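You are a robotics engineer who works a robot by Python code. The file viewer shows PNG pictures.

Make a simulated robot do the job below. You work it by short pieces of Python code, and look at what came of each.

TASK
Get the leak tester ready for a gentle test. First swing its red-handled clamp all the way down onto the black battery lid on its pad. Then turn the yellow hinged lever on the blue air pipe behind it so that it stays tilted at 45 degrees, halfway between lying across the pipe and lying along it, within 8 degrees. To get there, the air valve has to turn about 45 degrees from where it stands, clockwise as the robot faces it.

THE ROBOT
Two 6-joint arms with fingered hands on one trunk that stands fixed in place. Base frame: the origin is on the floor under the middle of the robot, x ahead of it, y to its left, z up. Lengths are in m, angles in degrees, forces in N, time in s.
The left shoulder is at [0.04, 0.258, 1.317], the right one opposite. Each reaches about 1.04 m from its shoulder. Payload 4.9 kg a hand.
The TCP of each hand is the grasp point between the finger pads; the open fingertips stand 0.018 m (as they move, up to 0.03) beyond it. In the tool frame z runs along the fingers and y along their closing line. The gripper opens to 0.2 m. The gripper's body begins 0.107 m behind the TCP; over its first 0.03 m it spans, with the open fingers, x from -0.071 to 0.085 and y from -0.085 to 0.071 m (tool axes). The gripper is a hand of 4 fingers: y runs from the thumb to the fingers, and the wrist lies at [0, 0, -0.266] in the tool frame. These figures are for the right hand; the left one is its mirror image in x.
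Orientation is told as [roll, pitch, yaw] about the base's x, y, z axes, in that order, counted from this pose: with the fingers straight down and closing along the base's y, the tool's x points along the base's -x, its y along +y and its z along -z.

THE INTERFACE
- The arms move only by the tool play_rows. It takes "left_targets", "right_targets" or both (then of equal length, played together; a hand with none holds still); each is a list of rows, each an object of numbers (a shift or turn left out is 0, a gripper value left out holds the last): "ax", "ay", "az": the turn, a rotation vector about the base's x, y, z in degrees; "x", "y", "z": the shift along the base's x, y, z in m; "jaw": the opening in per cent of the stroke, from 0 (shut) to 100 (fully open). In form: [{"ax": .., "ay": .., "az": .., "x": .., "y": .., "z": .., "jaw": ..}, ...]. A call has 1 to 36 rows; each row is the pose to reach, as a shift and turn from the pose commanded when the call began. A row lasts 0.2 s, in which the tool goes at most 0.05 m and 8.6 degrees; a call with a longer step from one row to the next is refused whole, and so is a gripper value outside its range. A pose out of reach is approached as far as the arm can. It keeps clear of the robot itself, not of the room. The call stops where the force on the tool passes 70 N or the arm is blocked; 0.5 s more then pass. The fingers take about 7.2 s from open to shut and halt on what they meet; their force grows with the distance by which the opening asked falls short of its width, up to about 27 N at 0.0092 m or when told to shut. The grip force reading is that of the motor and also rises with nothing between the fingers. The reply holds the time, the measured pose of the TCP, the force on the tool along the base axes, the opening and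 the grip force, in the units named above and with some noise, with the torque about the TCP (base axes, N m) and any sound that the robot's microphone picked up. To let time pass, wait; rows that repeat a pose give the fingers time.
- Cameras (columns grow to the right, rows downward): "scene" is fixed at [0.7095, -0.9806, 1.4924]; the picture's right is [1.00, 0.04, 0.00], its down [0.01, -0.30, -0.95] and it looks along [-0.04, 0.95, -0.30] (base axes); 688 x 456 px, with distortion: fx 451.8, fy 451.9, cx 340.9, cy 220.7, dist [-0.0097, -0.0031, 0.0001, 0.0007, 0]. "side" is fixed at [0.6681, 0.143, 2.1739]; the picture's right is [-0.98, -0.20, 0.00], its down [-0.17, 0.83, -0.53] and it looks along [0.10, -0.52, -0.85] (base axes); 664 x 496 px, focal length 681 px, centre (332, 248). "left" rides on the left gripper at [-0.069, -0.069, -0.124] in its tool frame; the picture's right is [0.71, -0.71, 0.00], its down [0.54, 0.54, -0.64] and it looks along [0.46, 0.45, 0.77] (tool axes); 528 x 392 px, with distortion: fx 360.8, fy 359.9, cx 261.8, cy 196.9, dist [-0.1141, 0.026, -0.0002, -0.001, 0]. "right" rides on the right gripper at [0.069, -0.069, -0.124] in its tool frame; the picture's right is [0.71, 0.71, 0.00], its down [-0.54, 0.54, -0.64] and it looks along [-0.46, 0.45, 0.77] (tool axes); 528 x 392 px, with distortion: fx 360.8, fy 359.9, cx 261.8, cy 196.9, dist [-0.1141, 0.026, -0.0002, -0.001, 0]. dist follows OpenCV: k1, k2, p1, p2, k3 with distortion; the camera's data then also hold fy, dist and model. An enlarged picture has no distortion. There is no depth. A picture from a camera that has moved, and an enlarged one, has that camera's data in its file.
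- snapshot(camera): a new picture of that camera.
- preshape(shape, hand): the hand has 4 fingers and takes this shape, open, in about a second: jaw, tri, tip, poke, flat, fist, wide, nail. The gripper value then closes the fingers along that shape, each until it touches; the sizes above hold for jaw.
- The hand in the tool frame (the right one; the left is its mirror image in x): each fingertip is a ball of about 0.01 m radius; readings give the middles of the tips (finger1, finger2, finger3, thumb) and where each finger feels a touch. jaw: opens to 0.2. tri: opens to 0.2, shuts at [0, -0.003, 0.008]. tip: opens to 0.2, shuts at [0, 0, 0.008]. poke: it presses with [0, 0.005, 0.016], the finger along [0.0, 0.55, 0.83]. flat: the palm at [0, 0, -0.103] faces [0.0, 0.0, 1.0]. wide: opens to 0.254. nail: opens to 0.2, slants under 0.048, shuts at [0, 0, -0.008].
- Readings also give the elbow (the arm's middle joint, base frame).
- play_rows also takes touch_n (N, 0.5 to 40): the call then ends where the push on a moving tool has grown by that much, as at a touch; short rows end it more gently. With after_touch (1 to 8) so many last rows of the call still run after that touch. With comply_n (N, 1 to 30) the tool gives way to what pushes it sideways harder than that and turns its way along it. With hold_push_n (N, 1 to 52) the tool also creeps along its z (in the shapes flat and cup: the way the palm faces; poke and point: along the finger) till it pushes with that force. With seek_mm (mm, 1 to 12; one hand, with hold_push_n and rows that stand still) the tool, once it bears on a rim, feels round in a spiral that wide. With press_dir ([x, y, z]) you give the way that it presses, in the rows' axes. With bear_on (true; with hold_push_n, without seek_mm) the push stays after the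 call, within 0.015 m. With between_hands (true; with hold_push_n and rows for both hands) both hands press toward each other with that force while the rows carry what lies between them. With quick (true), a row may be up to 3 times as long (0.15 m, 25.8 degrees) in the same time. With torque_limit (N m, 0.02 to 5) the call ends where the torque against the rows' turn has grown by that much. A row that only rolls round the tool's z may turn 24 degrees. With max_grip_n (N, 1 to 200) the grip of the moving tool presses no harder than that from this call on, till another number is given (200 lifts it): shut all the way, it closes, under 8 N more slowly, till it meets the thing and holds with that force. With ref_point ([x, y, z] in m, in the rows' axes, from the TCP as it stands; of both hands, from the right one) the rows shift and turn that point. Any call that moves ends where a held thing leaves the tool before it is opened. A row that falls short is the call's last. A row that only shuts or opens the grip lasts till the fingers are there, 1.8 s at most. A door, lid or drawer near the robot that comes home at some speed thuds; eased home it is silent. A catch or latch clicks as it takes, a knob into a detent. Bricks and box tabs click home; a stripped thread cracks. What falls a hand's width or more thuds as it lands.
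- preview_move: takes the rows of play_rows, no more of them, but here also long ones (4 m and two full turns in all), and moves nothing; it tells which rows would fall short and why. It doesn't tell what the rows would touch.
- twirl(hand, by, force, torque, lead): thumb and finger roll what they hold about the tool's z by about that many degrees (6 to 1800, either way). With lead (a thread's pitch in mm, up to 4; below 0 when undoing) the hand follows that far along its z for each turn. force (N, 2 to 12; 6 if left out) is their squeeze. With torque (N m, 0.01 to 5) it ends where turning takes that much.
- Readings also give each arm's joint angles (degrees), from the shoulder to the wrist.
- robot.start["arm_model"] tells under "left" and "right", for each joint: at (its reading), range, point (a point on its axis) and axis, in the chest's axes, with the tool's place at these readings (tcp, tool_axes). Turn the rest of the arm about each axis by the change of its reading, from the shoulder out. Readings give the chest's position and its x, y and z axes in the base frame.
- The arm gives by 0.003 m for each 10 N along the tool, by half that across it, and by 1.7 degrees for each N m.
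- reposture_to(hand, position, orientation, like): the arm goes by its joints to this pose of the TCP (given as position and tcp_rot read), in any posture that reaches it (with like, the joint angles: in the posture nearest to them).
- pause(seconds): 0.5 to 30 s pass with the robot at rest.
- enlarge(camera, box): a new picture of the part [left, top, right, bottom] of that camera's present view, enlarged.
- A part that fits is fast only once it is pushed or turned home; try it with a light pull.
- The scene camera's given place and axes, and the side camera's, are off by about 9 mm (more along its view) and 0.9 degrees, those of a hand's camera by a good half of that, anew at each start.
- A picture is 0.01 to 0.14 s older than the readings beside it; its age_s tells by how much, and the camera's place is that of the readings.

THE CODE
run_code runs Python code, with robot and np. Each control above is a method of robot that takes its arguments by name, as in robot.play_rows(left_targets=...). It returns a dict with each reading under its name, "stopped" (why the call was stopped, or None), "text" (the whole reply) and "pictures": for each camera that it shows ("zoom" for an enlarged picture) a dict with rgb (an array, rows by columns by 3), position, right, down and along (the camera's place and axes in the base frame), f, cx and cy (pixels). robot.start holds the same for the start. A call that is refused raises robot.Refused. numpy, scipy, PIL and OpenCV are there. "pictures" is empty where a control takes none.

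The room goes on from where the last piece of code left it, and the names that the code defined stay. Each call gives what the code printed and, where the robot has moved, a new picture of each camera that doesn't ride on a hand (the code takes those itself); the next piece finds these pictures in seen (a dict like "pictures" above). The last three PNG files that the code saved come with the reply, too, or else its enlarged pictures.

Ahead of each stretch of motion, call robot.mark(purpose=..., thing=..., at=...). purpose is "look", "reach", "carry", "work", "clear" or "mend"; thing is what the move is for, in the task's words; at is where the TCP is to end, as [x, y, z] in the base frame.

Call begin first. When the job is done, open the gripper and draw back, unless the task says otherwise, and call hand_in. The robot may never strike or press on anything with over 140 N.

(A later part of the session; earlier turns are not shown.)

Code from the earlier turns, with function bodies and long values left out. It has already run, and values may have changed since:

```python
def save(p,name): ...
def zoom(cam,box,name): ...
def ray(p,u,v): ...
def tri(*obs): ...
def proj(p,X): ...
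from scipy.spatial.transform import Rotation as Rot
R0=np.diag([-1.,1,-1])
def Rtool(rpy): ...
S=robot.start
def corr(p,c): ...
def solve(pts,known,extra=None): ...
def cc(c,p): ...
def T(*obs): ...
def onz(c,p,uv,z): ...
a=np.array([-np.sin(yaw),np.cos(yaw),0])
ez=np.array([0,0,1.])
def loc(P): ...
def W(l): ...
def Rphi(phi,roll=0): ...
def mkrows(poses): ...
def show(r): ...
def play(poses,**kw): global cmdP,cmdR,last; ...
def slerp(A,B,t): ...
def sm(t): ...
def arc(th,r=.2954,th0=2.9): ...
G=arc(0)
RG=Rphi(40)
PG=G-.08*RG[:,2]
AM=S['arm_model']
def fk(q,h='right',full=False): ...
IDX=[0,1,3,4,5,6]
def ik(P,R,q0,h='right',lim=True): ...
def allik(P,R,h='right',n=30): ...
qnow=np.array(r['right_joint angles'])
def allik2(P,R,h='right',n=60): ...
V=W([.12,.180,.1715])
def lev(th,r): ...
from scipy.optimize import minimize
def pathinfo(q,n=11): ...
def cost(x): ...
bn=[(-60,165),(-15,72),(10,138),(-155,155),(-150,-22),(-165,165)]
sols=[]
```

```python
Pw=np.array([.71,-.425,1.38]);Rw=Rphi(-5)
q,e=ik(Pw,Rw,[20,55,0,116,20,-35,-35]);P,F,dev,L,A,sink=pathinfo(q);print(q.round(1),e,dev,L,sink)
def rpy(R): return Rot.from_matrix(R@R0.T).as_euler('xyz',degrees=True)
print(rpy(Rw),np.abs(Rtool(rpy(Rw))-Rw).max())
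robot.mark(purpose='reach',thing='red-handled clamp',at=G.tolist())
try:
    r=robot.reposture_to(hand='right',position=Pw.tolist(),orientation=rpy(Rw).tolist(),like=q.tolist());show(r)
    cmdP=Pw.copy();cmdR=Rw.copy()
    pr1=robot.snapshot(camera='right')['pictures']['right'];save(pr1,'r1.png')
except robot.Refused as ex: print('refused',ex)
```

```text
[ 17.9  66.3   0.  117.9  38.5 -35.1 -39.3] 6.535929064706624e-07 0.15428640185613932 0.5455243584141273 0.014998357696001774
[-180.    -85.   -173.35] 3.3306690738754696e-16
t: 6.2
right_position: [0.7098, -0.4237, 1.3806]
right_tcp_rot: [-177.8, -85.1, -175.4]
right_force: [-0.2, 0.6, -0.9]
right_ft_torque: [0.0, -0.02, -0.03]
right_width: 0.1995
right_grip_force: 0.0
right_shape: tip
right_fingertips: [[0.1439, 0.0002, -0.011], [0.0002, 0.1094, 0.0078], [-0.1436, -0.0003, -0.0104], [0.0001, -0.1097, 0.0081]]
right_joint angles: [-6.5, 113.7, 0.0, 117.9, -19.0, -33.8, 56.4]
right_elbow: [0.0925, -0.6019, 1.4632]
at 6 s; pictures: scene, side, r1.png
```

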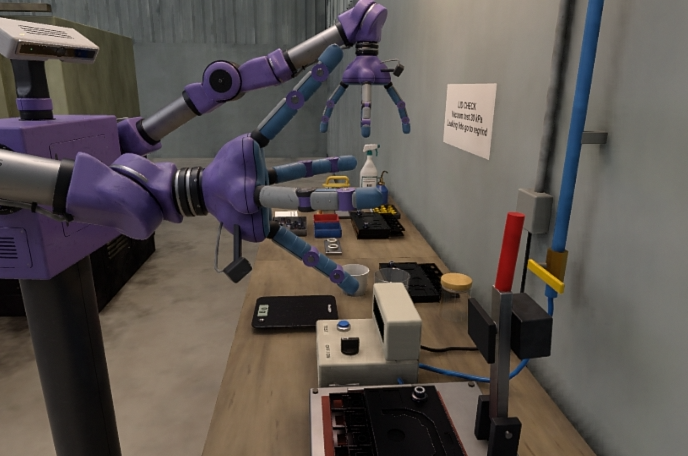

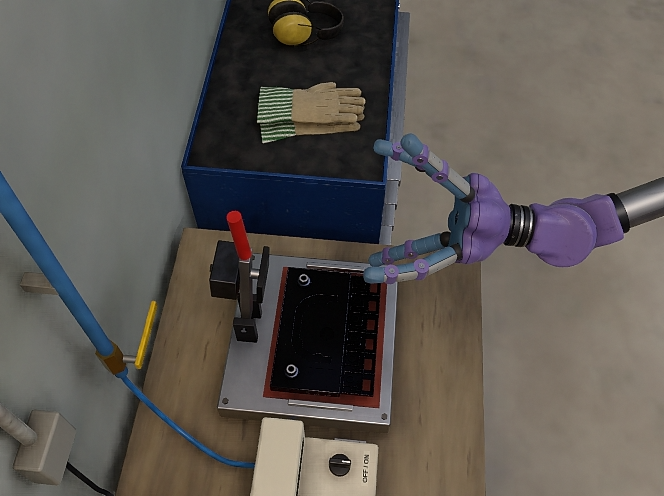

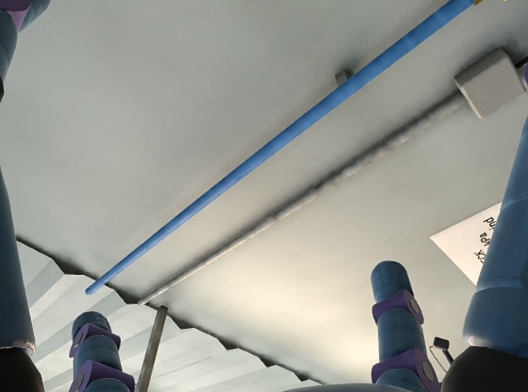

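```python
qnow=np.array(r['right_joint angles']);rw=r;seen1=seen
print(robot.preview_move(right_targets=mkrows([(PG,RG),(G,RG)]))['text'])
tipsT=np.array([[.1435,0,-.012],[0,.11,.008],[-.1435,0,-.012],[0,-.11,.008]])
def clear_handle(F):
    # min distance of fingertips to clamp (segment along arm/handle) and pad
    m=9
    for p,R in F:
        for t in tipsT:
            l=loc(p+R@t)
            z=np.clip(l[2],0,.32);m=min(m,np.linalg.norm(l-[-.016,0,z])-.022)
            b=np.clip(l,[-.052,-.04,.1],[.036,.04,.19]);m=min(m,np.linalg.norm(l-b)-.01)
    return m
for Pw,phi in((PG,40),([.82,-.41,1.39],40),([.80,-.413,1.40],35),([.80,-.413,1.38],25),([.82,-.41,1.37],25),([.82,-.41,1.38],15),([.82,-.41,1.38],5),([.84,-.408,1.36],20)):
    Pw=np.array(Pw);q,e=ik(Pw,Rphi(phi),[50,30,0,96,60,-90,-60]);P,F,dev,L,A,sink=pathinfo(q,21)
    print(Pw,phi,q.round(0),round(e,4),'dev',round(dev,3),'L',round(L,3),'A',round(np.degrees(A)),'sink',round(sink,3),'clear',round(clear_handle(F),3))
    print('   max x',P[:,0].max().round(3),'y',P[:,1].min().round(2),P[:,1].max().round(2),'z',P[:,2].max().round(2))
```

```text
right hand would fall short: row 1, 2 (row 1: joint 2 at its end (1 is at the shoulder); short by 0.076 m and 22.0 degrees; another posture of the arm reaches the last pose)
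right fingertips at the last pose, as now bent (base frame): [[0.823, -0.41, 1.202], [0.917, -0.29, 1.3], [1.007, -0.389, 1.423], [0.942, -0.507, 1.3]]
[ 0.86245827 -0.4058016   1.35667388] 40 [  72.   18.    0.   68.   58. -112.  -64.] 0.0 dev 0.401 L 1.015 A 159 sink 0.052 clear 0.041
   max x 0.862 y -0.82 -0.41 z 1.51
[ 0.82 -0.41  1.39] 40 [  72.   20.    0.   75.   66. -123.  -56.] 0.0 dev 0.382 L 0.946 A 160 sink 0.048 clear 0.073
   max x 0.82 y -0.8 -0.41 z 1.51
[ 0.8   -0.413  1.4  ] 35 [  68.   24.    0.   83.   69. -120.  -55.] 0.0 dev 0.346 L 0.842 A 147 sink 0.031 clear 0.094
   max x 0.8 y -0.76 -0.41 z 1.5
[ 0.8   -0.413  1.38 ] 25 [  57.   28.    0.   93.   66. -102.  -60.] 0.0 dev 0.284 L 0.688 A 117 sink 0.03 clear 0.095
   max x 0.8 y -0.7 -0.41 z 1.47
[ 0.82 -0.41  1.37] 25 [ 57.  26.   0.  90.  63. -99. -63.] 0.0 dev 0.293 L 0.722 A 118 sink 0.03 clear 0.076
   max x 0.82 y -0.71 -0.41 z 1.47
[ 0.82 -0.41  1.38] 15 [ 51.  29.   0.  95.  59. -83. -68.] 0.0 dev 0.249 L 0.609 A 95 sink 0.025 clear 0.084
   max x 0.82 y -0.67 -0.41 z 1.46
[ 0.82 -0.41  1.38] 5 [ 44.  32.   0.  98.  54. -65. -72.] 0.0 dev 0.204 L 0.5 A 70 sink 0.022 clear 0.089
   max x 0.82 y -0.63 -0.41 z 1.44
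[ 0.84  -0.408  1.36 ] 20 [ 54.  26.   0.  89.  58. -88. -69.] 0.0 dev 0.279 L 0.696 A 107 sink 0.027 clear 0.06
   max x 0.84 y -0.7 -0.41 z 1.46
at 6 s; pictures: scene, side
```

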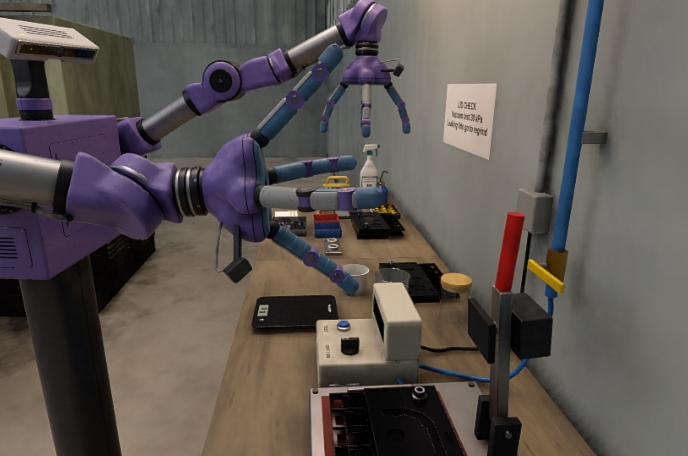

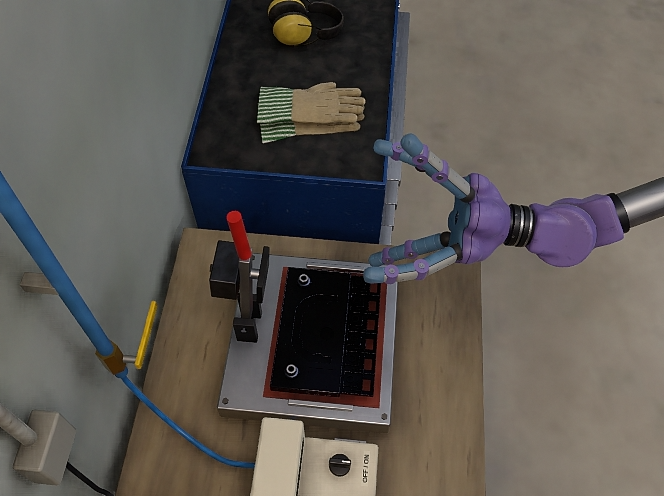

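```python
out=[]
for x in(.78,.80,.82,.84):
 for y in(-.41,-.39,-.37):
  for z in(1.35,1.38,1.41):
   for phi in(-5,0,5):
    Pw=np.array([x,y,z]);q,e=ik(Pw,Rphi(phi),[44,32,0,98,54,-65,-72])
    if e>1e-3 or q[1]>31.5: continue
    P,F,dev,L,A,sink=pathinfo(q,11)
    out.append((round(L+np.linalg.norm(PG-Pw),3),x,y,z,phi,q.round(0).tolist(),round(dev,3),round(sink,3),round(clear_handle(F),3)))
for o in sorted(out)[:14]:print(o)
print()
for o in sorted([o for o in out if o[4]>=0])[:10]:print(o)
```

```text
(np.float64(0.445), 0.8, -0.37, 1.35, -5, [33.0, 29.0, 0.0, 106.0, 42.0, -48.0, -73.0], np.float64(0.133), np.float64(0.018), np.float64(0.072))
(np.float64(0.451), 0.82, -0.39, 1.35, -5, [35.0, 30.0, 0.0, 101.0, 45.0, -46.0, -77.0], np.float64(0.154), np.float64(0.018), np.float64(0.054))
(np.float64(0.463), 0.8, -0.37, 1.38, -5, [36.0, 29.0, 0.0, 106.0, 43.0, -52.0, -72.0], np.float64(0.14), np.float64(0.025), np.float64(0.079))
(np.float64(0.467), 0.84, -0.41, 1.35, -5, [38.0, 30.0, 0.0, 95.0, 48.0, -43.0, -82.0], np.float64(0.177), np.float64(0.017), np.float64(0.037))
(np.float64(0.471), 0.78, -0.37, 1.41, -5, [38.0, 31.0, 0.0, 109.0, 45.0, -57.0, -67.0], np.float64(0.135), np.float64(0.0), np.float64(0.111))
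(np.float64(0.471), 0.82, -0.39, 1.38, -5, [38.0, 29.0, 0.0, 101.0, 46.0, -49.0, -76.0], np.float64(0.162), np.float64(0.024), np.float64(0.063))
(np.float64(0.472), 0.82, -0.37, 1.35, -5, [35.0, 26.0, 0.0, 102.0, 42.0, -47.0, -77.0], np.float64(0.149), np.float64(0.021), np.float64(0.052))
(np.float64(0.478), 0.78, -0.37, 1.38, 0, [37.0, 31.0, 0.0, 109.0, 48.0, -62.0, -66.0], np.float64(0.141), np.float64(0.022), np.float64(0.11))
(np.float64(0.479), 0.84, -0.39, 1.35, -5, [38.0, 27.0, 0.0, 97.0, 45.0, -45.0, -81.0], np.float64(0.172), np.float64(0.02), np.float64(0.035))
(np.float64(0.482), 0.8, -0.37, 1.35, 0, [35.0, 29.0, 0.0, 106.0, 45.0, -57.0, -71.0], np.float64(0.148), np.float64(0.017), np.float64(0.084))
(np.float64(0.488), 0.82, -0.39, 1.35, 0, [37.0, 30.0, 0.0, 101.0, 48.0, -54.0, -75.0], np.float64(0.169), np.float64(0.017), np.float64(0.067))
(np.float64(0.49), 0.84, -0.41, 1.38, -5, [41.0, 30.0, 0.0, 95.0, 49.0, -47.0, -81.0], np.float64(0.185), np.float64(0.025), np.float64(0.049))
(np.float64(0.491), 0.82, -0.37, 1.38, -5, [39.0, 26.0, 0.0, 102.0, 43.0, -51.0, -75.0], np.float64(0.157), np.float64(0.027), np.float64(0.061))
(np.float64(0.498), 0.8, -0.37, 1.41, -5, [40.0, 28.0, 0.0, 105.0, 45.0, -56.0, -71.0], np.float64(0.151), np.float64(0.002), np.float64(0.095))

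(np.float64(0.478), 0.78, -0.37, 1.38, 0, [37.0, 31.0, 0.0, 109.0, 48.0, -62.0, -66.0], np.float64(0.141), np.float64(0.022), np.float64(0.11))
(np.float64(0.482), 0.8, -0.37, 1.35, 0, [35.0, 29.0, 0.0, 106.0, 45.0, -57.0, -71.0], np.float64(0.148), np.float64(0.017), np.float64(0.084))
(np.float64(0.488), 0.82, -0.39, 1.35, 0, [37.0, 30.0, 0.0, 101.0, 48.0, -54.0, -75.0], np.float64(0.169), np.float64(0.017), np.float64(0.067))
(np.float64(0.501), 0.78, -0.37, 1.35, 5, [36.0, 31.0, 0.0, 109.0, 50.0, -67.0, -65.0], np.float64(0.149), np.float64(0.014), np.float64(0.117))
(np.float64(0.503), 0.8, -0.37, 1.38, 0, [39.0, 28.0, 0.0, 105.0, 47.0, -61.0, -70.0], np.float64(0.157), np.float64(0.024), np.float64(0.091))
(np.float64(0.504), 0.84, -0.41, 1.35, 0, [40.0, 30.0, 0.0, 95.0, 50.0, -52.0, -79.0], np.float64(0.192), np.float64(0.016), np.float64(0.049))
(np.float64(0.509), 0.82, -0.37, 1.35, 0, [38.0, 26.0, 0.0, 102.0, 45.0, -56.0, -74.0], np.float64(0.164), np.float64(0.02), np.float64(0.065))
(np.float64(0.511), 0.82, -0.39, 1.38, 0, [41.0, 29.0, 0.0, 100.0, 49.0, -58.0, -73.0], np.float64(0.179), np.float64(0.024), np.float64(0.075))
(np.float64(0.514), 0.78, -0.37, 1.41, 0, [41.0, 31.0, 0.0, 108.0, 49.0, -66.0, -65.0], np.float64(0.154), np.float64(0.0), np.float64(0.122))
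(np.float64(0.516), 0.84, -0.39, 1.35, 0, [40.0, 27.0, 0.0, 97.0, 47.0, -54.0, -78.0], np.float64(0.186), np.float64(0.019), np.float64(0.047))
at 6 s; pictures: none, as the robot has not moved
```

```python
Pw=np.array([.79,-.375,1.38]);Rw=Rphi(0)
q,e=ik(Pw,Rw,[37,31,0,109,48,-62,-66]);P,F,dev,L,A,sink=pathinfo(q);print(q.round(1),e,dev,L,sink,clear_handle(F))
robot.mark(purpose='reach',thing='red-handled clamp',at=G.tolist())
try:
    r=robot.reposture_to(hand='right',position=Pw.tolist(),orientation=[0,-90,6.65],like=q.tolist());show(r)
    cmdP=Pw.copy();cmdR=Rw.copy()
    print(np.abs(Rtool([0,-90,6.65])-Rw).max(),Rot.from_matrix(Rtool(r['right_tcp_rot'])@Rw.T).as_rotvec(degrees=True))
    print(robot.preview_move(right_targets=mkrows([(PG,RG),(G,RG)]+[(arc(t),Rphi(40+20*t/85)) for t in np.linspace(10,87,8)]))['text'])
except robot.Refused as ex: print('refused',ex)
```

```text
[ 37.8  30.8   0.  107.   47.8 -60.8 -67.9] 7.823057037446867e-08 0.15025217499750448 0.40289494189089164 0.02217398258686587 0.1007196911122859
refused it found no way there; nothing moved
at 6 s; pictures: scene, side
```

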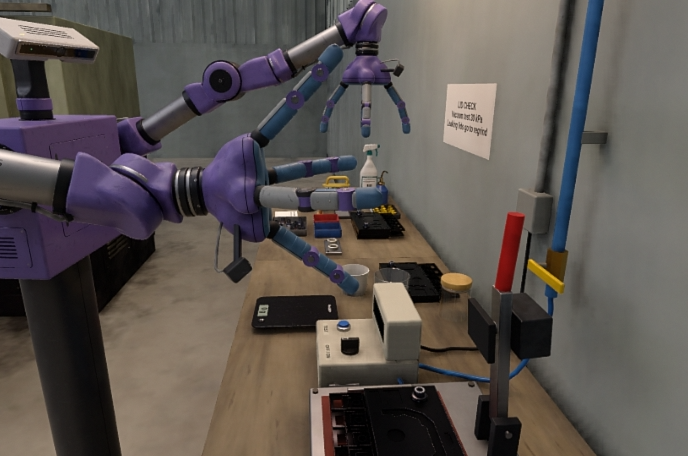

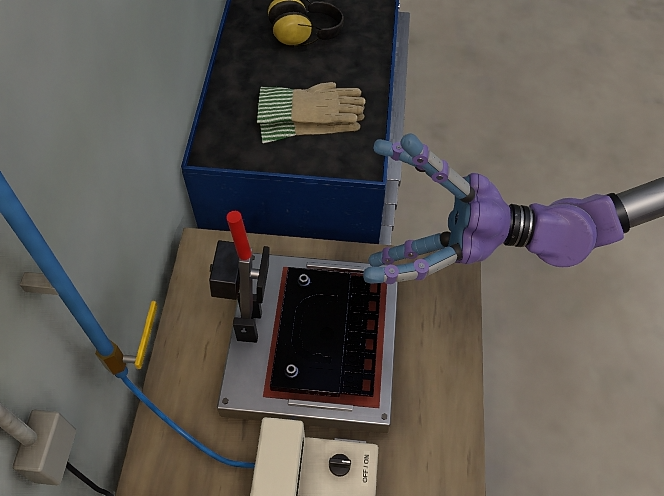

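```python
qs=np.array(S['right_joint angles'])
def dump(q0,q1):
    for s in np.linspace(0,1,9):
        p,R,Ps,AX=fk(q0+(q1-q0)*s,full=True)
        J=np.array([np.r_[np.cross(AX[i],p-Ps[i]),.3*AX[i]] for i in IDX]).T
        print('  tcp',p.round(3),'z',R[:,2].round(2),'wrist',Ps[5].round(3),'elb',Ps[3].round(2),'lowtip',(p+tipsT@R.T)[:,2].min().round(3),'det',round(np.linalg.det(J)*1e3,2))
print('accepted');dump(qs,qnow)
print('not taken');dump(qs,np.array([17.9,66.3,0,117.9,38.5,-35.1,-39.3]))
print('refused');dump(qnow,q)
```

```text
accepted
  tcp [ 0.396 -0.45   1.385] z [ 0.  0. -1.] wrist [ 0.396 -0.45   1.651] elb [ 0.   -0.49  1.61] lowtip 1.377 det -0.66
  tcp [ 0.456 -0.438  1.353] z [ 0.17  0.07 -0.98] wrist [ 0.412 -0.456  1.614] elb [ 0.02 -0.51  1.59] lowtip 1.335 det -0.65
  tcp [ 0.516 -0.415  1.331] z [ 0.34  0.17 -0.93] wrist [ 0.426 -0.461  1.577] elb [ 0.03 -0.53  1.58] lowtip 1.292 det -0.57
  tcp [ 0.57  -0.389  1.322] z [ 0.5   0.28 -0.82] wrist [ 0.436 -0.463  1.539] elb [ 0.05 -0.54  1.56] lowtip 1.253 det -0.45
  tcp [ 0.618 -0.367  1.326] z [ 0.65  0.37 -0.66] wrist [ 0.444 -0.465  1.502] elb [ 0.06 -0.55  1.55] lowtip 1.228 det -0.3
  tcp [ 0.657 -0.357  1.339] z [ 0.78  0.41 -0.47] wrist [ 0.449 -0.465  1.465] elb [ 0.07 -0.57  1.53] lowtip 1.219 det -0.15
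  tcp [ 0.687 -0.363  1.356] z [ 0.89  0.38 -0.27] wrist [ 0.451 -0.463  1.428] elb [ 0.08 -0.58  1.51] lowtip 1.222 det -0.02
  tcp [ 0.705 -0.387  1.372] z [ 0.96  0.28 -0.08] wrist [ 0.45  -0.46   1.392] elb [ 0.08 -0.59  1.48] lowtip 1.23 det 0.08
  tcp [ 0.71  -0.425  1.38 ] z [0.99 0.12 0.08] wrist [ 0.447 -0.456  1.358] elb [ 0.09 -0.6   1.46] lowtip 1.236 det 0.14
not taken
  tcp [ 0.396 -0.45   1.385] z [ 0.  0. -1.] wrist [ 0.396 -0.45   1.651] elb [ 0.   -0.49  1.61] lowtip 1.377 det -0.66
  tcp [ 0.452 -0.401  1.363] z [ 0.19  0.29 -0.94] wrist [ 0.401 -0.478  1.613] elb [ 0.01 -0.54  1.57] lowtip 1.326 det -0.59
  tcp [ 0.504 -0.347  1.375] z [ 0.36  0.56 -0.74] wrist [ 0.408 -0.497  1.572] elb [ 0.02 -0.57  1.52] lowtip 1.301 det -0.44
  tcp [ 0.55  -0.31   1.415] z [ 0.51  0.74 -0.44] wrist [ 0.415 -0.508  1.531] elb [ 0.03 -0.6   1.47] lowtip 1.296 det -0.27
  tcp [ 0.59  -0.306  1.464] z [ 0.63  0.77 -0.1 ] wrist [ 0.423 -0.511  1.49 ] elb [ 0.05 -0.62  1.41] lowtip 1.323 det -0.11
  tcp [ 0.626 -0.333  1.498] z [0.74 0.65 0.17] wrist [ 0.43  -0.506  1.452] elb [ 0.06 -0.63  1.35] lowtip 1.355 det -0.02
  tcp [ 0.661 -0.378  1.497] z [0.84 0.44 0.3 ] wrist [ 0.437 -0.495  1.416] elb [ 0.08 -0.63  1.3 ] lowtip 1.356 det 0.0
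  tcp [ 0.691 -0.415  1.454] z [0.94 0.23 0.26] wrist [ 0.442 -0.478  1.384] elb [ 0.1  -0.62  1.24] lowtip 1.313 det -0.05
  tcp [ 0.71  -0.425  1.38 ] z [0.99 0.11 0.09] wrist [ 0.447 -0.456  1.357] elb [ 0.12 -0.6   1.18] lowtip 1.236 det -0.14
refused
  tcp [ 0.71  -0.425  1.38 ] z [0.99 0.12 0.08] wrist [ 0.447 -0.456  1.358] elb [ 0.09 -0.6   1.46] lowtip 1.236 det 0.14
  tcp [ 0.706 -0.483  1.409] z [ 0.98 -0.02  0.18] wrist [ 0.444 -0.477  1.362] elb [ 0.07 -0.62  1.4 ] lowtip 1.266 det 0.09
  tcp [ 0.701 -0.531  1.418] z [ 0.97 -0.15  0.21] wrist [ 0.445 -0.491  1.361] elb [ 0.07 -0.63  1.34] lowtip 1.275 det 0.02
  tcp [ 0.702 -0.564  1.41 ] z [ 0.95 -0.24  0.2 ] wrist [ 0.449 -0.499  1.358] elb [ 0.08 -0.63  1.28] lowtip 1.267 det -0.06
  tcp [ 0.71  -0.575  1.392] z [ 0.95 -0.29  0.14] wrist [ 0.458 -0.498  1.354] elb [ 0.1  -0.61  1.22] lowtip 1.249 det -0.17
  tcp [ 0.727 -0.561  1.373] z [ 0.96 -0.28  0.08] wrist [ 0.472 -0.488  1.352] elb [ 0.13 -0.59  1.16] lowtip 1.229 det -0.28
  tcp [ 0.75  -0.522  1.359] z [ 0.98 -0.2   0.02] wrist [ 0.489 -0.469  1.355] elb [ 0.17 -0.55  1.12] lowtip 1.216 det -0.41
  tcp [ 0.773 -0.459  1.36 ] z [ 1.   -0.06 -0.01] wrist [ 0.508 -0.442  1.364] elb [ 0.22 -0.5   1.1 ] lowtip 1.217 det -0.53
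  tcp [ 0.79  -0.375  1.38 ] z [0.99 0.12 0.  ] wrist [ 0.526 -0.406  1.38 ] elb [ 0.26 -0.45  1.08] lowtip 1.237 det -0.65
at 6 s; pictures: none, as the robot has not moved
```

```python
def pv(poses):
    t=robot.preview_move(right_targets=mkrows(poses))['text'].split('\n')[0];return t
print(pv([(Pw,Rw)]))
print(robot.preview_move(right_targets=mkrows([(Pw,Rw)])).keys())
poses=[fk(qnow+(q-qnow)*s) for s in np.linspace(0,1,21)[1:]]
print('joint-like rows:',pv(poses+[(PG,RG),(G,RG)]))
# straight sideways to the fold and on
for dy in(-.03,-.04,-.05,-.07):
    Pm=cmdP+[0,dy,0];qq,e=ik(Pm,cmdR,qnow)
    print(dy,qq.round(0),round(e,4),pv([(Pm,cmdR),(Pw,Rw),(PG,RG),(G,RG)]))
```

```text
right hand would fall short: row 1 (row 1: joint 2 at its end (1 is at the shoulder); short by 0.011 m and 1.0 degrees; another posture of the arm reaches the last pose)
dict_keys(['stopped', 'text', 'right hand would fall short', 'right fingertips at the last pose, as now bent (base frame)', 'pictures'])
joint-like rows: every row is in reach
-0.03 [ -1. 102.   0. 115. -14. -25.  37.] 0.0 right hand would fall short: row 2, 3, 4 (row 2: joint 2 at its end (1 is at the shoulder); short by 0.01 m and 0.0 degrees; another posture of the arm reaches the last pose)
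-0.04 [  3.  95.   0. 114.  -4. -21.  19.] 0.0001 right hand would fall short: row 2, 3, 4 (row 2: joint 2 at its end (1 is at the shoulder); short by 0.01 m and 0.0 degrees; another posture of the arm reaches the last pose)
-0.05 [  4.  93.   0. 113.  -1. -19.  13.] 0.0071 right hand would fall short: row 1, 2, 3, 4 (row 1: the arm can't take that pose from this posture; short by 0.008 m and 0.0 degrees; another posture of the arm reaches the last pose)
-0.07 [  4.  93.   0. 111.  -5. -15.  16.] 0.0161 right hand would fall short: row 1, 2, 3, 4 (row 1: the arm can't take that pose from this posture; short by 0.024 m and 0.0 degrees; another posture of the arm reaches the last pose)
at 6 s; pictures: scene, side
```

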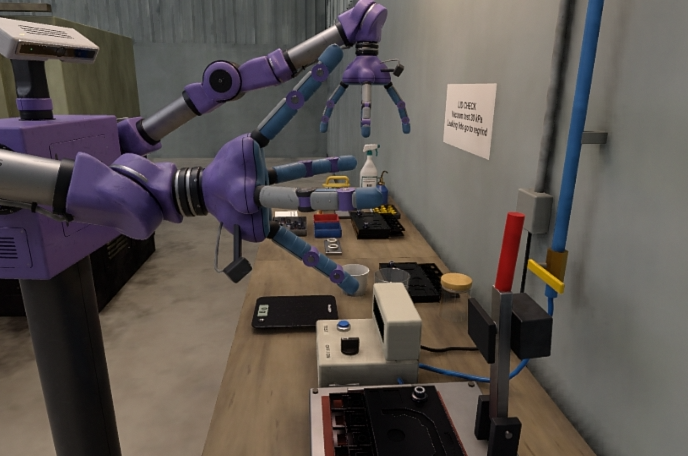

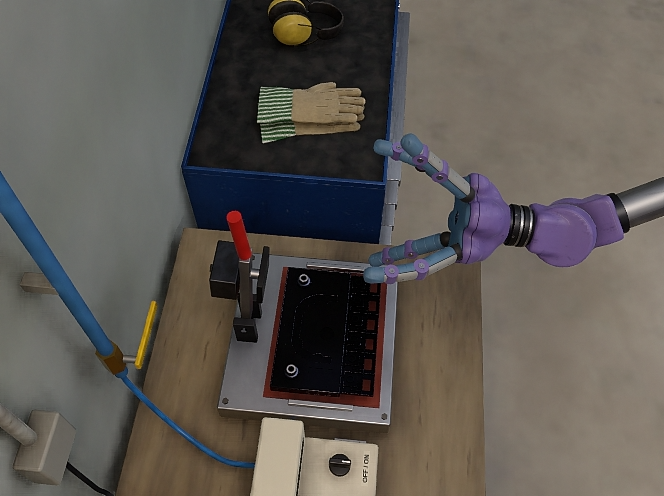

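```python
def curve(P1,phi1,n,dy,yawd,dz=0):
    o=[]
    for s in np.linspace(0,1,n+1)[1:]:
        b=np.sin(np.pi*s);e=s**2
        P=cmdP+(np.array(P1)-cmdP)*e+np.array([0,dy,dz])*b
        o.append((P,Rot.from_euler('z',yawd*b,degrees=True).as_matrix()@Rphi(-5+(phi1+5)*e)))
    return o
def jl(P1,phi1,n,yaw1=0):
    R1=Rot.from_euler('z',yaw1,degrees=True).as_matrix()@Rphi(phi1)
    q1,e=ik(np.array(P1),R1,[30,45,0,109,48,-62,-66])
    return [fk(qnow+(q1-qnow)*s) for s in np.linspace(0,1,n+1)[1:]],q1,e
for P1,phi1 in(([.72,-.44,1.38],-5),([.73,-.45,1.38],0),([.74,-.46,1.38],0),([.74,-.46,1.37],5),([.75,-.44,1.38],5),([.76,-.44,1.38],10),([.74,-.44,1.38],-5),([.73,-.47,1.37],-5)):
    res=[]
    for n in(8,11,14,17,20):
        ps,q1,e=jl(P1,phi1,n);res.append(pv(ps+[(PG,RG),(G,RG)]).startswith('every'))
    P,F,dev,L,A,sink=pathinfo(q1)
    print(P1,phi1,q1.round(0),round(e,4),'ymin',P[:,1].min().round(3),'L',round(L,3),res)
```

```text
[0.72, -0.44, 1.38] -5 [ 19.  65.   0. 115.  42. -34. -45.] 0.0 ymin -0.495 L 0.134 [False, False, True, False, False]
[0.73, -0.45, 1.38] 0 [ 25.  62.   0. 112.  55. -43. -55.] 0.0 ymin -0.527 L 0.197 [False, True, True, True, False]
[0.74, -0.46, 1.38] 0 [ 26.  59.   0. 110.  58. -43. -60.] 0.0 ymin -0.541 L 0.221 [True, True, True, True, True]
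[0.74, -0.46, 1.37] 5 [ 29.  58.   0. 109.  63. -52. -61.] 0.0 ymin -0.559 L 0.264 [False, True, False, True, False]
[0.75, -0.44, 1.38] 5 [ 34.  50.   0. 109.  61. -59. -62.] 0.0 ymin -0.571 L 0.315 [True, True, True, True, True]
[0.76, -0.44, 1.38] 10 [ 39.  46.   0. 106.  65. -71. -63.] 0.0 ymin -0.604 L 0.399 [True, True, True, False, True]
[0.74, -0.44, 1.38] -5 [ 24.  56.   0. 112.  48. -38. -57.] 0.0 ymin -0.521 L 0.195 [False, False, False, True, False]
[0.73, -0.47, 1.37] -5 [ 17.  68.   0. 111.  44. -27. -48.] 0.0 ymin -0.508 L 0.132 [False, True, False, False, False]
at 6 s; pictures: scene, side
```

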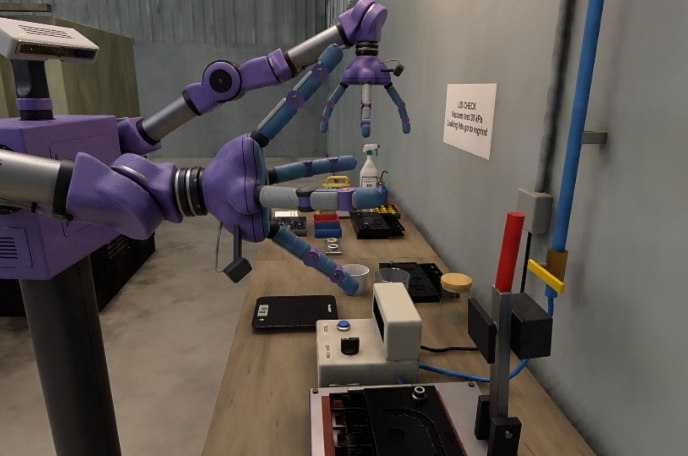

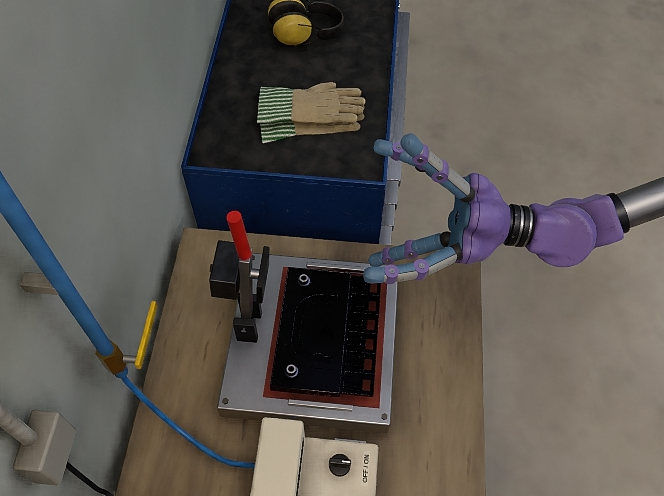

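```python
Pw=np.array([.745,-.44,1.38]);Rw=Rphi(-4)
q,e=ik(Pw,Rw,[24,56,0,112,48,-38,-57]);P,F,dev,L,A,sink=pathinfo(q);print(q.round(1),e,dev,L,sink,clear_handle(F))
robot.mark(purpose='reach',thing='red-handled clamp',at=G.tolist())
try:
    r=robot.reposture_to(hand='right',position=Pw.tolist(),orientation=rpy(Rw).tolist(),like=q.tolist());show(r)
    cmdP=Pw.copy();cmdR=Rw.copy();qnow=np.array(r['right_joint angles'])
    print(Rot.from_matrix(Rtool(r['right_tcp_rot'])@Rw.T).as_rotvec(degrees=True))
    print(pv([(PG,RG),(G,RG)]+[(arc(t),Rphi(40+20*t/85)) for t in np.linspace(10,87,8)]))
except robot.Refused as ex: print('refused',ex)
```

```text
[ 26.1  54.1   0.  110.8  50.4 -40.9 -59.3] 3.3531587598600437e-06 0.0966512898137028 0.21610368209108163 0.008870388605328294 0.1411022170585197
t: 12.3
right_position: [0.7449, -0.4399, 1.3797]
right_tcp_rot: [-179.8, -86.0, -173.5]
right_force: [0.1, 0.4, -0.2]
right_ft_torque: [0.0, 0.03, 0.05]
right_width: 0.1995
right_grip_force: 0.1
right_shape: tip
right_fingertips: [[0.1439, 0.0002, -0.011], [0.0002, 0.1094, 0.0078], [-0.1436, -0.0003, -0.0104], [0.0001, -0.1097, 0.0081]]
right_joint angles: [-14.5, 125.9, 0.0, 110.8, 132.9, 37.1, -120.1]
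right_elbow: [0.127, -0.5591, 1.523]
[-0.01385953 -0.00159747  0.04951281]
right hand would fall short: row 1, 2, 3, 4, 5, 6 (row 1: joint 2 at its end (1 is at the shoulder); short by 0.066 m and 23.0 degrees; another posture of the arm reaches the last pose)
at 12 s; pictures: scene, side
```

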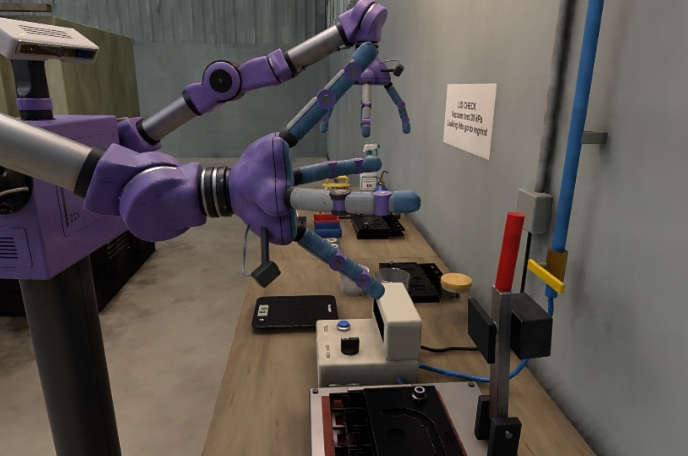

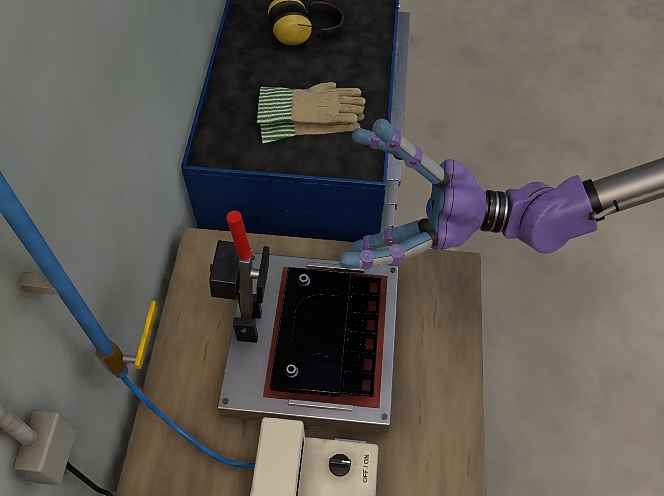

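```python
qprev=np.array([-6.5,113.7,0,117.9,-19,-33.8,56.4])
print('accepted 2');dump(qprev,qnow)
for P1,phi1 in((PG,40),([.82,-.41,1.39],40),([.80,-.413,1.40],35),([.80,-.413,1.38],25),([.82,-.41,1.38],15),([.82,-.41,1.38],5),([.78,-.43,1.38],10),([.76,-.45,1.38],0)):
    res=[]
    for n in(12,16,20,24,30):
        ps,q1,e=jl(P1,phi1,n);res.append(pv(ps+[(PG,RG),(G,RG)]+[(arc(t),Rphi(40+20*t/85)) for t in(30,60,87)]).startswith('every'))
    P,F,dev,L,A,sink=pathinfo(q1)
    print(P1,phi1,q1.round(0),round(e,4),'ymin',P[:,1].min().round(3),'dev',round(dev,3),'sink',round(sink,3),'L',round(L,3),'clear',round(clear_handle(F),3),res)
```

```text
accepted 2
  tcp [ 0.71  -0.425  1.38 ] z [0.99 0.12 0.08] wrist [ 0.447 -0.456  1.358] elb [ 0.09 -0.6   1.46] lowtip 1.236 det 0.14
  tcp [ 0.713 -0.431  1.322] z [ 0.99  0.11 -0.13] wrist [ 0.451 -0.459  1.358] elb [ 0.09 -0.6   1.47] lowtip 1.182 det 0.12
  tcp [ 0.705 -0.417  1.28 ] z [ 0.94  0.17 -0.3 ] wrist [ 0.455 -0.461  1.358] elb [ 0.1  -0.59  1.48] lowtip 1.146 det 0.08
  tcp [ 0.695 -0.391  1.26 ] z [ 0.89  0.27 -0.37] wrist [ 0.459 -0.464  1.359] elb [ 0.1  -0.59  1.49] lowtip 1.131 det 0.04
  tcp [ 0.691 -0.365  1.265] z [ 0.85  0.38 -0.35] wrist [ 0.463 -0.466  1.359] elb [ 0.11 -0.58  1.49] lowtip 1.135 det -0.01
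  tcp [ 0.696 -0.35   1.29 ] z [ 0.86  0.44 -0.26] wrist [ 0.468 -0.467  1.36 ] elb [ 0.11 -0.58  1.5 ] lowtip 1.155 det -0.07
  tcp [ 0.71  -0.356  1.325] z [ 0.9   0.42 -0.13] wrist [ 0.472 -0.469  1.36 ] elb [ 0.12 -0.57  1.51] lowtip 1.185 det -0.13
  tcp [ 0.729 -0.386  1.359] z [ 0.95  0.31 -0.01] wrist [ 0.477 -0.47   1.361] elb [ 0.12 -0.57  1.51] lowtip 1.215 det -0.2
  tcp [ 0.745 -0.44   1.38 ] z [0.99 0.12 0.07] wrist [ 0.481 -0.471  1.362] elb [ 0.13 -0.56  1.52] lowtip 1.236 det -0.28
[ 0.86245827 -0.4058016   1.35667388] 40 [  72.   18.    0.   68.   58. -112.  -64.] 0.0 ymin -0.617 dev 0.179 sink 0.028 L 0.523 clear 0.055 [False, False, True, True, True]
[0.82, -0.41, 1.39] 40 [  72.   20.    0.   75.   66. -123.  -56.] 0.0 ymin -0.574 dev 0.136 sink 0.029 L 0.405 clear 0.104 [False, False, True, True, True]
[0.8, -0.413, 1.4] 35 [  68.   24.    0.   83.   69. -120.  -55.] 0.0 ymin -0.534 dev 0.098 sink 0.017 L 0.309 clear 0.131 [False, False, True, True, True]
[0.8, -0.413, 1.38] 25 [  57.   28.    0.   93.   66. -102.  -60.] 0.0 ymin -0.496 dev 0.063 sink 0.022 L 0.23 clear 0.138 [False, False, True, True, True]
[0.82, -0.41, 1.38] 15 [ 51.  29.   0.  95.  59. -83. -68.] 0.0 ymin -0.494 dev 0.061 sink 0.015 L 0.232 clear 0.114 [True, True, True, True, True]
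[0.82, -0.41, 1.38] 5 [ 44.  32.   0.  98.  54. -65. -72.] 0.0 ymin -0.483 dev 0.054 sink 0.011 L 0.209 clear 0.089 [True, True, True, True, True]
[0.78, -0.43, 1.38] 10 [ 42.  40.   0. 103.  62. -73. -65.] 0.0 ymin -0.459 dev 0.042 sink 0.012 L 0.142 clear 0.141 [True, True, True, True, True]
[0.76, -0.45, 1.38] 0 [ 31.  51.   0. 107.  58. -49. -65.] 0.0 ymin -0.451 dev 0.039 sink 0.007 L 0.107 clear 0.138 [True, True, True, True, True]
at 12 s; pictures: scene, side
```

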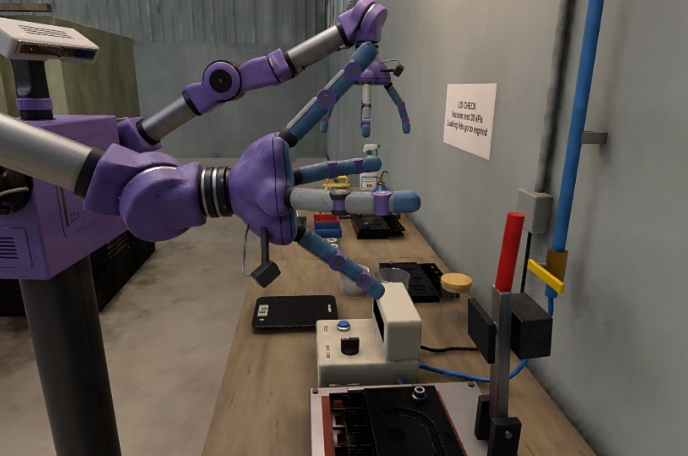

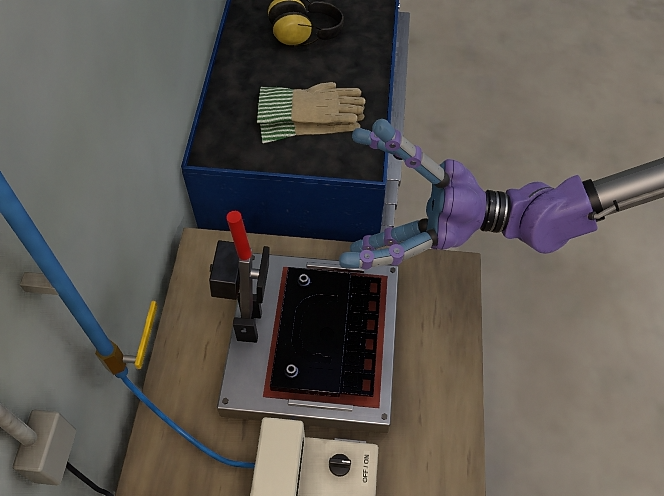

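```python
P1=[.80,-.42,1.38];phi1=12
ok=[]
for n in(14,18,22,26,31):
    ps,q1,e=jl(P1,phi1,n);ok.append(pv(ps+[(PG,RG),(G,RG)]+[(arc(t),Rphi(40+20*t/85)) for t in(30,60,87)]).startswith('every'))
print(ok,q1.round(0))
if all(ok):
    ps,q1,e=jl(P1,phi1,18)
    robot.mark(purpose='reach',thing='red-handled clamp',at=G.tolist())
    r=play([(p,R,100-45*(i+1)/18) for i,(p,R) in enumerate(ps)])
    qnow=np.array(r['right_joint angles'])
    print(pv([(PG,RG),(G,RG)]+[(arc(t),Rphi(40+20*t/85)) for t in np.linspace(10,87,8)]))
```

```text
[False, True, True, True, True] [ 47.  34.   0.  99.  61. -78. -67.]
at 12 s; pictures: scene, side
```

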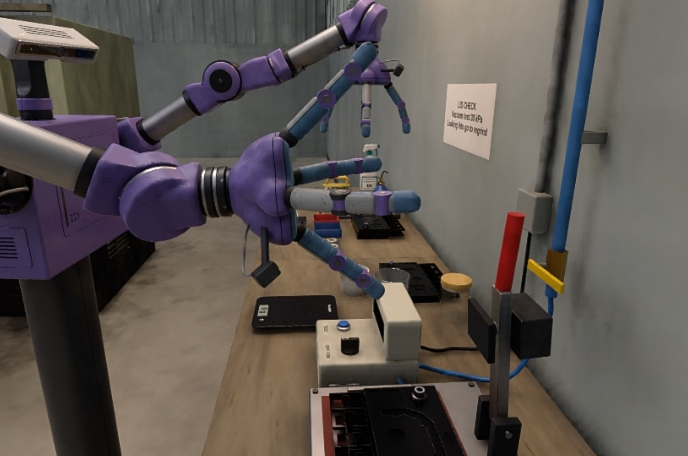

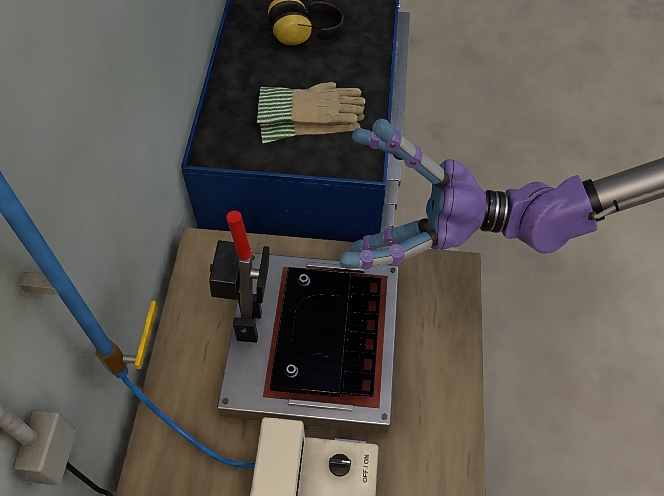

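```python
ps,q1,e=jl(P1,phi1,24)
t=pv(ps+[(PG,RG),(G,RG)]+[(arc(t),Rphi(40+20*t/85)) for t in(30,60,87)]);print(t)
if t.startswith('every'):
    robot.mark(purpose='reach',thing='red-handled clamp',at=G.tolist())
    r=play([(p,R,100-50*(i+1)/24) for i,(p,R) in enumerate(ps)])
    qnow=np.array(r['right_joint angles'])
    print(pv([(PG,RG),(G,RG)]+[(arc(t),Rphi(40+20*t/85)) for t in np.linspace(10,87,8)]))
```

```text
every row is in reach
t: 17.6
right_position: [0.8016, -0.4194, 1.3789]
right_tcp_rot: [-1.1, -78.0, 7.6]
right_force: [-0.5, -0.3, -0.1]
right_ft_torque: [0.02, 0.02, 0.0]
right_width: 0.0981
right_grip_force: 0.1
right_shape: tip
right_fingertips: [[0.1429, -0.0002, -0.0114], [0.0002, 0.0584, 0.0089], [-0.1433, 0.0002, -0.0104], [-0.0005, -0.0579, 0.0075]]
right_joint angles: [-20.2, 146.1, 0.0, 99.2, 136.3, 18.2, -92.2]
right_elbow: [0.1775, -0.4681, 1.5968]
right joints allow a turn about the tool's z of: [240.0, -100.0]
right hand would fall short: row 1, 2, 3, 4, 5, 6 (row 1: joint 2 at its end (1 is at the shoulder); short by 0.065 m and 27.0 degrees; another posture of the arm reaches the last pose)
at 18 s; pictures: scene, side
```

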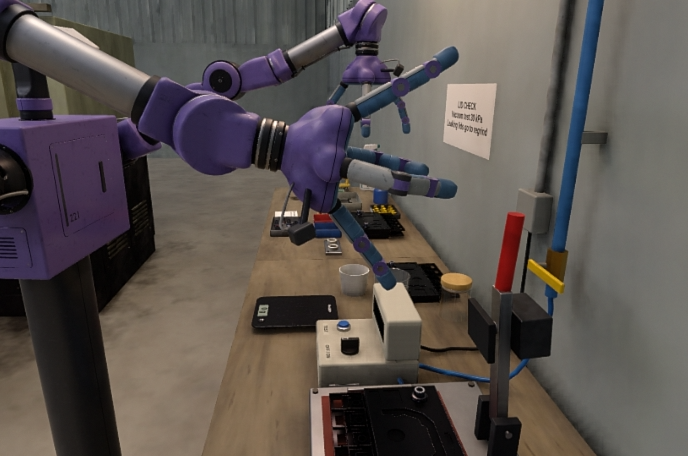

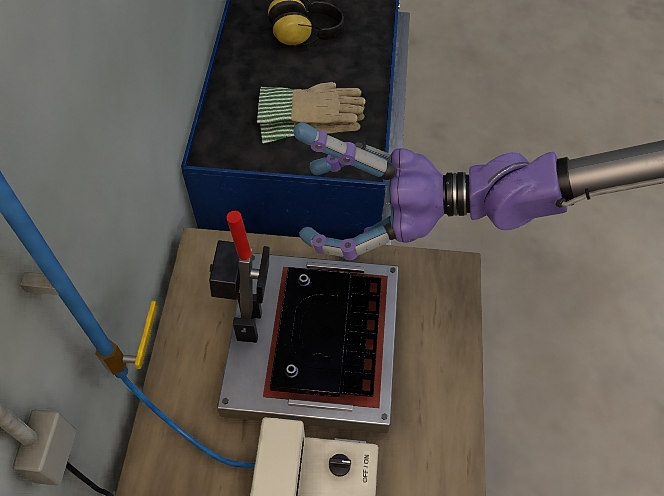

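```python
cands=[]
for P1,phi1 in(([.845,-.408,1.37],40),([.82,-.41,1.39],40),([.83,-.41,1.38],35),([.80,-.413,1.40],35),([.82,-.41,1.38],30),([.80,-.413,1.38],25),([.82,-.41,1.38],20)):
    P1=np.array(P1);q1,e=ik(P1,Rphi(phi1),[60,25,0,90,60,-100,-60]);P,F,dev,L,A,sink=pathinfo(q1,21)
    print(P1,phi1,q1.round(0),round(e,4),'ymin',P[:,1].min().round(3),'dev',round(dev,3),'sink',round(sink,3),'L',round(L,3),'clear',round(clear_handle(F),3))
    print('    ',[(q.round(0).tolist()) for q,ok in allik2(P1,Rphi(phi1),n=25) if ok])
    print('    ',pv([(P1,Rphi(phi1))]))
    cands.append((P1,phi1,q1))
dump(qnow,cands[3][2])
```

```text
[ 0.845 -0.408  1.37 ] 40 [  72.   19.    0.   71.   62. -116.  -61.] 0.0 ymin -0.7 dev 0.298 sink 0.065 L 0.729 clear 0.068
     [[72.0, 19.0, 0.0, 71.0, 164.0, 116.0, 41.0], [72.0, 19.0, 0.0, 71.0, 62.0, -116.0, -61.0]]
     right hand would fall short: row 1 (row 1: joint 2 at its end (1 is at the shoulder); short by 0.046 m and 26.0 degrees; another posture of the arm reaches the last pose)
[ 0.82 -0.41  1.39] 40 [  72.   20.    0.   75.   66. -123.  -56.] 0.0 ymin -0.675 dev 0.276 sink 0.062 L 0.664 clear 0.094
     [[72.0, 20.0, 0.0, 75.0, 66.0, -123.0, -56.0], [72.0, 20.0, 0.0, 75.0, 162.0, 122.0, 39.0]]
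     right hand would fall short: row 1 (row 1: joint 2 at its end (1 is at the shoulder); short by 0.024 m and 26.0 degrees; another posture of the arm reaches the last pose)
[ 0.83 -0.41  1.38] 35 [  68.   22.    0.   79.   64. -113.  -60.] 0.0 ymin -0.661 dev 0.26 sink 0.062 L 0.627 clear 0.087
     [[68.0, 22.0, 0.0, 79.0, 64.0, -113.0, -60.0]]
     right hand would fall short: row 1 (row 1: joint 2 at its end (1 is at the shoulder); short by 0.03 m and 21.0 degrees; another posture of the arm reaches the last pose)
[ 0.8   -0.413  1.4  ] 35 [  68.   24.    0.   83.   69. -120.  -55.] 0.0 ymin -0.634 dev 0.238 sink 0.05 L 0.556 clear 0.12
     [[68.0, 24.0, 0.0, 83.0, 69.0, -120.0, -55.0]]
     right hand would fall short: row 1 (row 1: joint 2 at its end (1 is at the shoulder); short by 0.02 m and 20.0 degrees; another posture of the arm reaches the last pose)
[ 0.82 -0.41  1.38] 30 [  63.   24.    0.   85.   64. -108.  -61.] 0.0 ymin -0.629 dev 0.23 sink 0.057 L 0.545 clear 0.102
     [[63.0, 24.0, 0.0, 85.0, 64.0, -108.0, -61.0]]
     right hand would fall short: row 1 (row 1: joint 2 at its end (1 is at the shoulder); short by 0.021 m and 16.0 degrees; another posture of the arm reaches the last pose)
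[ 0.8   -0.413  1.38 ] 25 [  57.   28.    0.   93.   66. -102.  -60.] 0.0 ymin -0.591 dev 0.197 sink 0.053 L 0.451 clear 0.125
     [[57.0, 28.0, 0.0, 93.0, 66.0, -102.0, -60.0]]
     right hand would fall short: row 1 (row 1: joint 2 at its end (1 is at the shoulder); short by 0.007 m and 9.0 degrees; another posture of the arm reaches the last pose)
[ 0.82 -0.41  1.38] 20 [ 55.  28.   0.  92.  61. -92. -65.] 0.0 ymin -0.596 dev 0.198 sink 0.049 L 0.465 clear 0.109
     [[55.0, 28.0, 0.0, 92.0, 61.0, -92.0, -65.0]]
     right hand would fall short: row 1 (row 1: joint 2 at its end (1 is at the shoulder); short by 0.02 m and 7.0 degrees; another posture of the arm reaches the last pose)
  tcp [ 0.8   -0.419  1.379] z [ 0.97  0.11 -0.21] wrist [ 0.542 -0.449  1.434] elb [ 0.18 -0.47  1.6 ] lowtip 1.241 det -0.27
  tcp [ 0.761 -0.502  1.417] z [ 0.97  0.1  -0.23] wrist [ 0.503 -0.527  1.477] elb [ 0.11 -0.54  1.55] lowtip 1.28 det -0.01
  tcp [ 0.723 -0.57   1.422] z [ 0.96  0.08 -0.25] wrist [ 0.467 -0.592  1.489] elb [ 0.07 -0.6   1.48] lowtip 1.286 det 0.13
  tcp [ 0.7   -0.616  1.401] z [ 0.95  0.07 -0.29] wrist [ 0.446 -0.635  1.478] elb [ 0.06 -0.63  1.39] lowtip 1.268 det 0.11
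  tcp [ 0.699 -0.634  1.368] z [ 0.94  0.07 -0.34] wrist [ 0.449 -0.653  1.458] elb [ 0.08 -0.63  1.3 ] lowtip 1.238 det -0.08
  tcp [ 0.719 -0.619  1.339] z [ 0.92  0.09 -0.39] wrist [ 0.475 -0.643  1.444] elb [ 0.14 -0.61  1.23] lowtip 1.214 det -0.4
  tcp [ 0.752 -0.573  1.329] z [ 0.88  0.11 -0.46] wrist [ 0.517 -0.602  1.451] elb [ 0.22 -0.56  1.19] lowtip 1.208 det -0.73
  tcp [ 0.784 -0.502  1.349] z [ 0.85  0.12 -0.52] wrist [ 0.559 -0.533  1.487] elb [ 0.3  -0.49  1.18] lowtip 1.233 det -0.98
  tcp [ 0.8   -0.413  1.4  ] z [ 0.81  0.09 -0.57] wrist [ 0.584 -0.438  1.552] elb [ 0.37 -0.41  1.22] lowtip 1.289 det -1.04
at 18 s; pictures: scene, side
```

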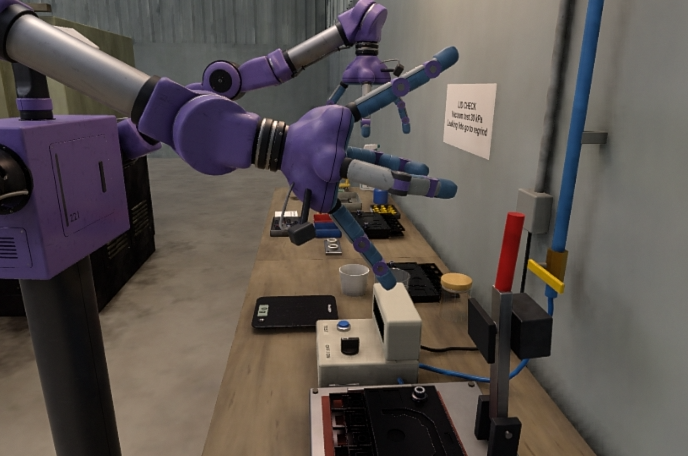

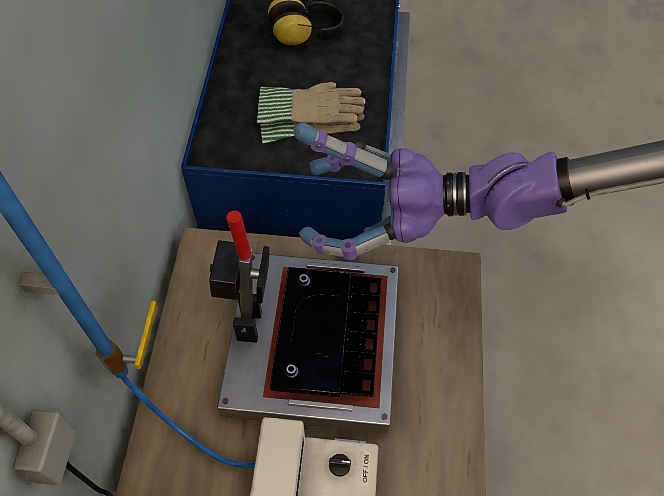

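```python
import time
def try_rep(P1,R1,q1):
    global cmdP,cmdR,qnow,r
    t0=time.time()
    try:
        kw={} if q1 is None else dict(like=[float(x) for x in q1])
        r=robot.reposture_to(hand='right',position=[float(x) for x in P1],orientation=rpy(R1).tolist(),**kw);show(r)
        cmdP=np.array(P1);cmdR=R1.copy();qnow=np.array(r['right_joint angles']);return True
    except robot.Refused as ex: print('refused',P1,ex,round(time.time()-t0,1));return False
robot.mark(purpose='reach',thing='red-handled clamp',at=G.tolist())
for i in(3,5):
    P1,phi1,q1=cands[i]
    if try_rep(P1,Rphi(phi1),q1):
        print(pv([(PG,RG),(G,RG)]+[(arc(t),Rphi(40+20*t/85)) for t in np.linspace(10,87,8)]));break
```

```text
refused [ 0.8   -0.413  1.4  ] it found no way there; nothing moved 0.1
refused [ 0.8   -0.413  1.38 ] it found no way there; nothing moved 0.1
at 18 s; pictures: scene, side
```

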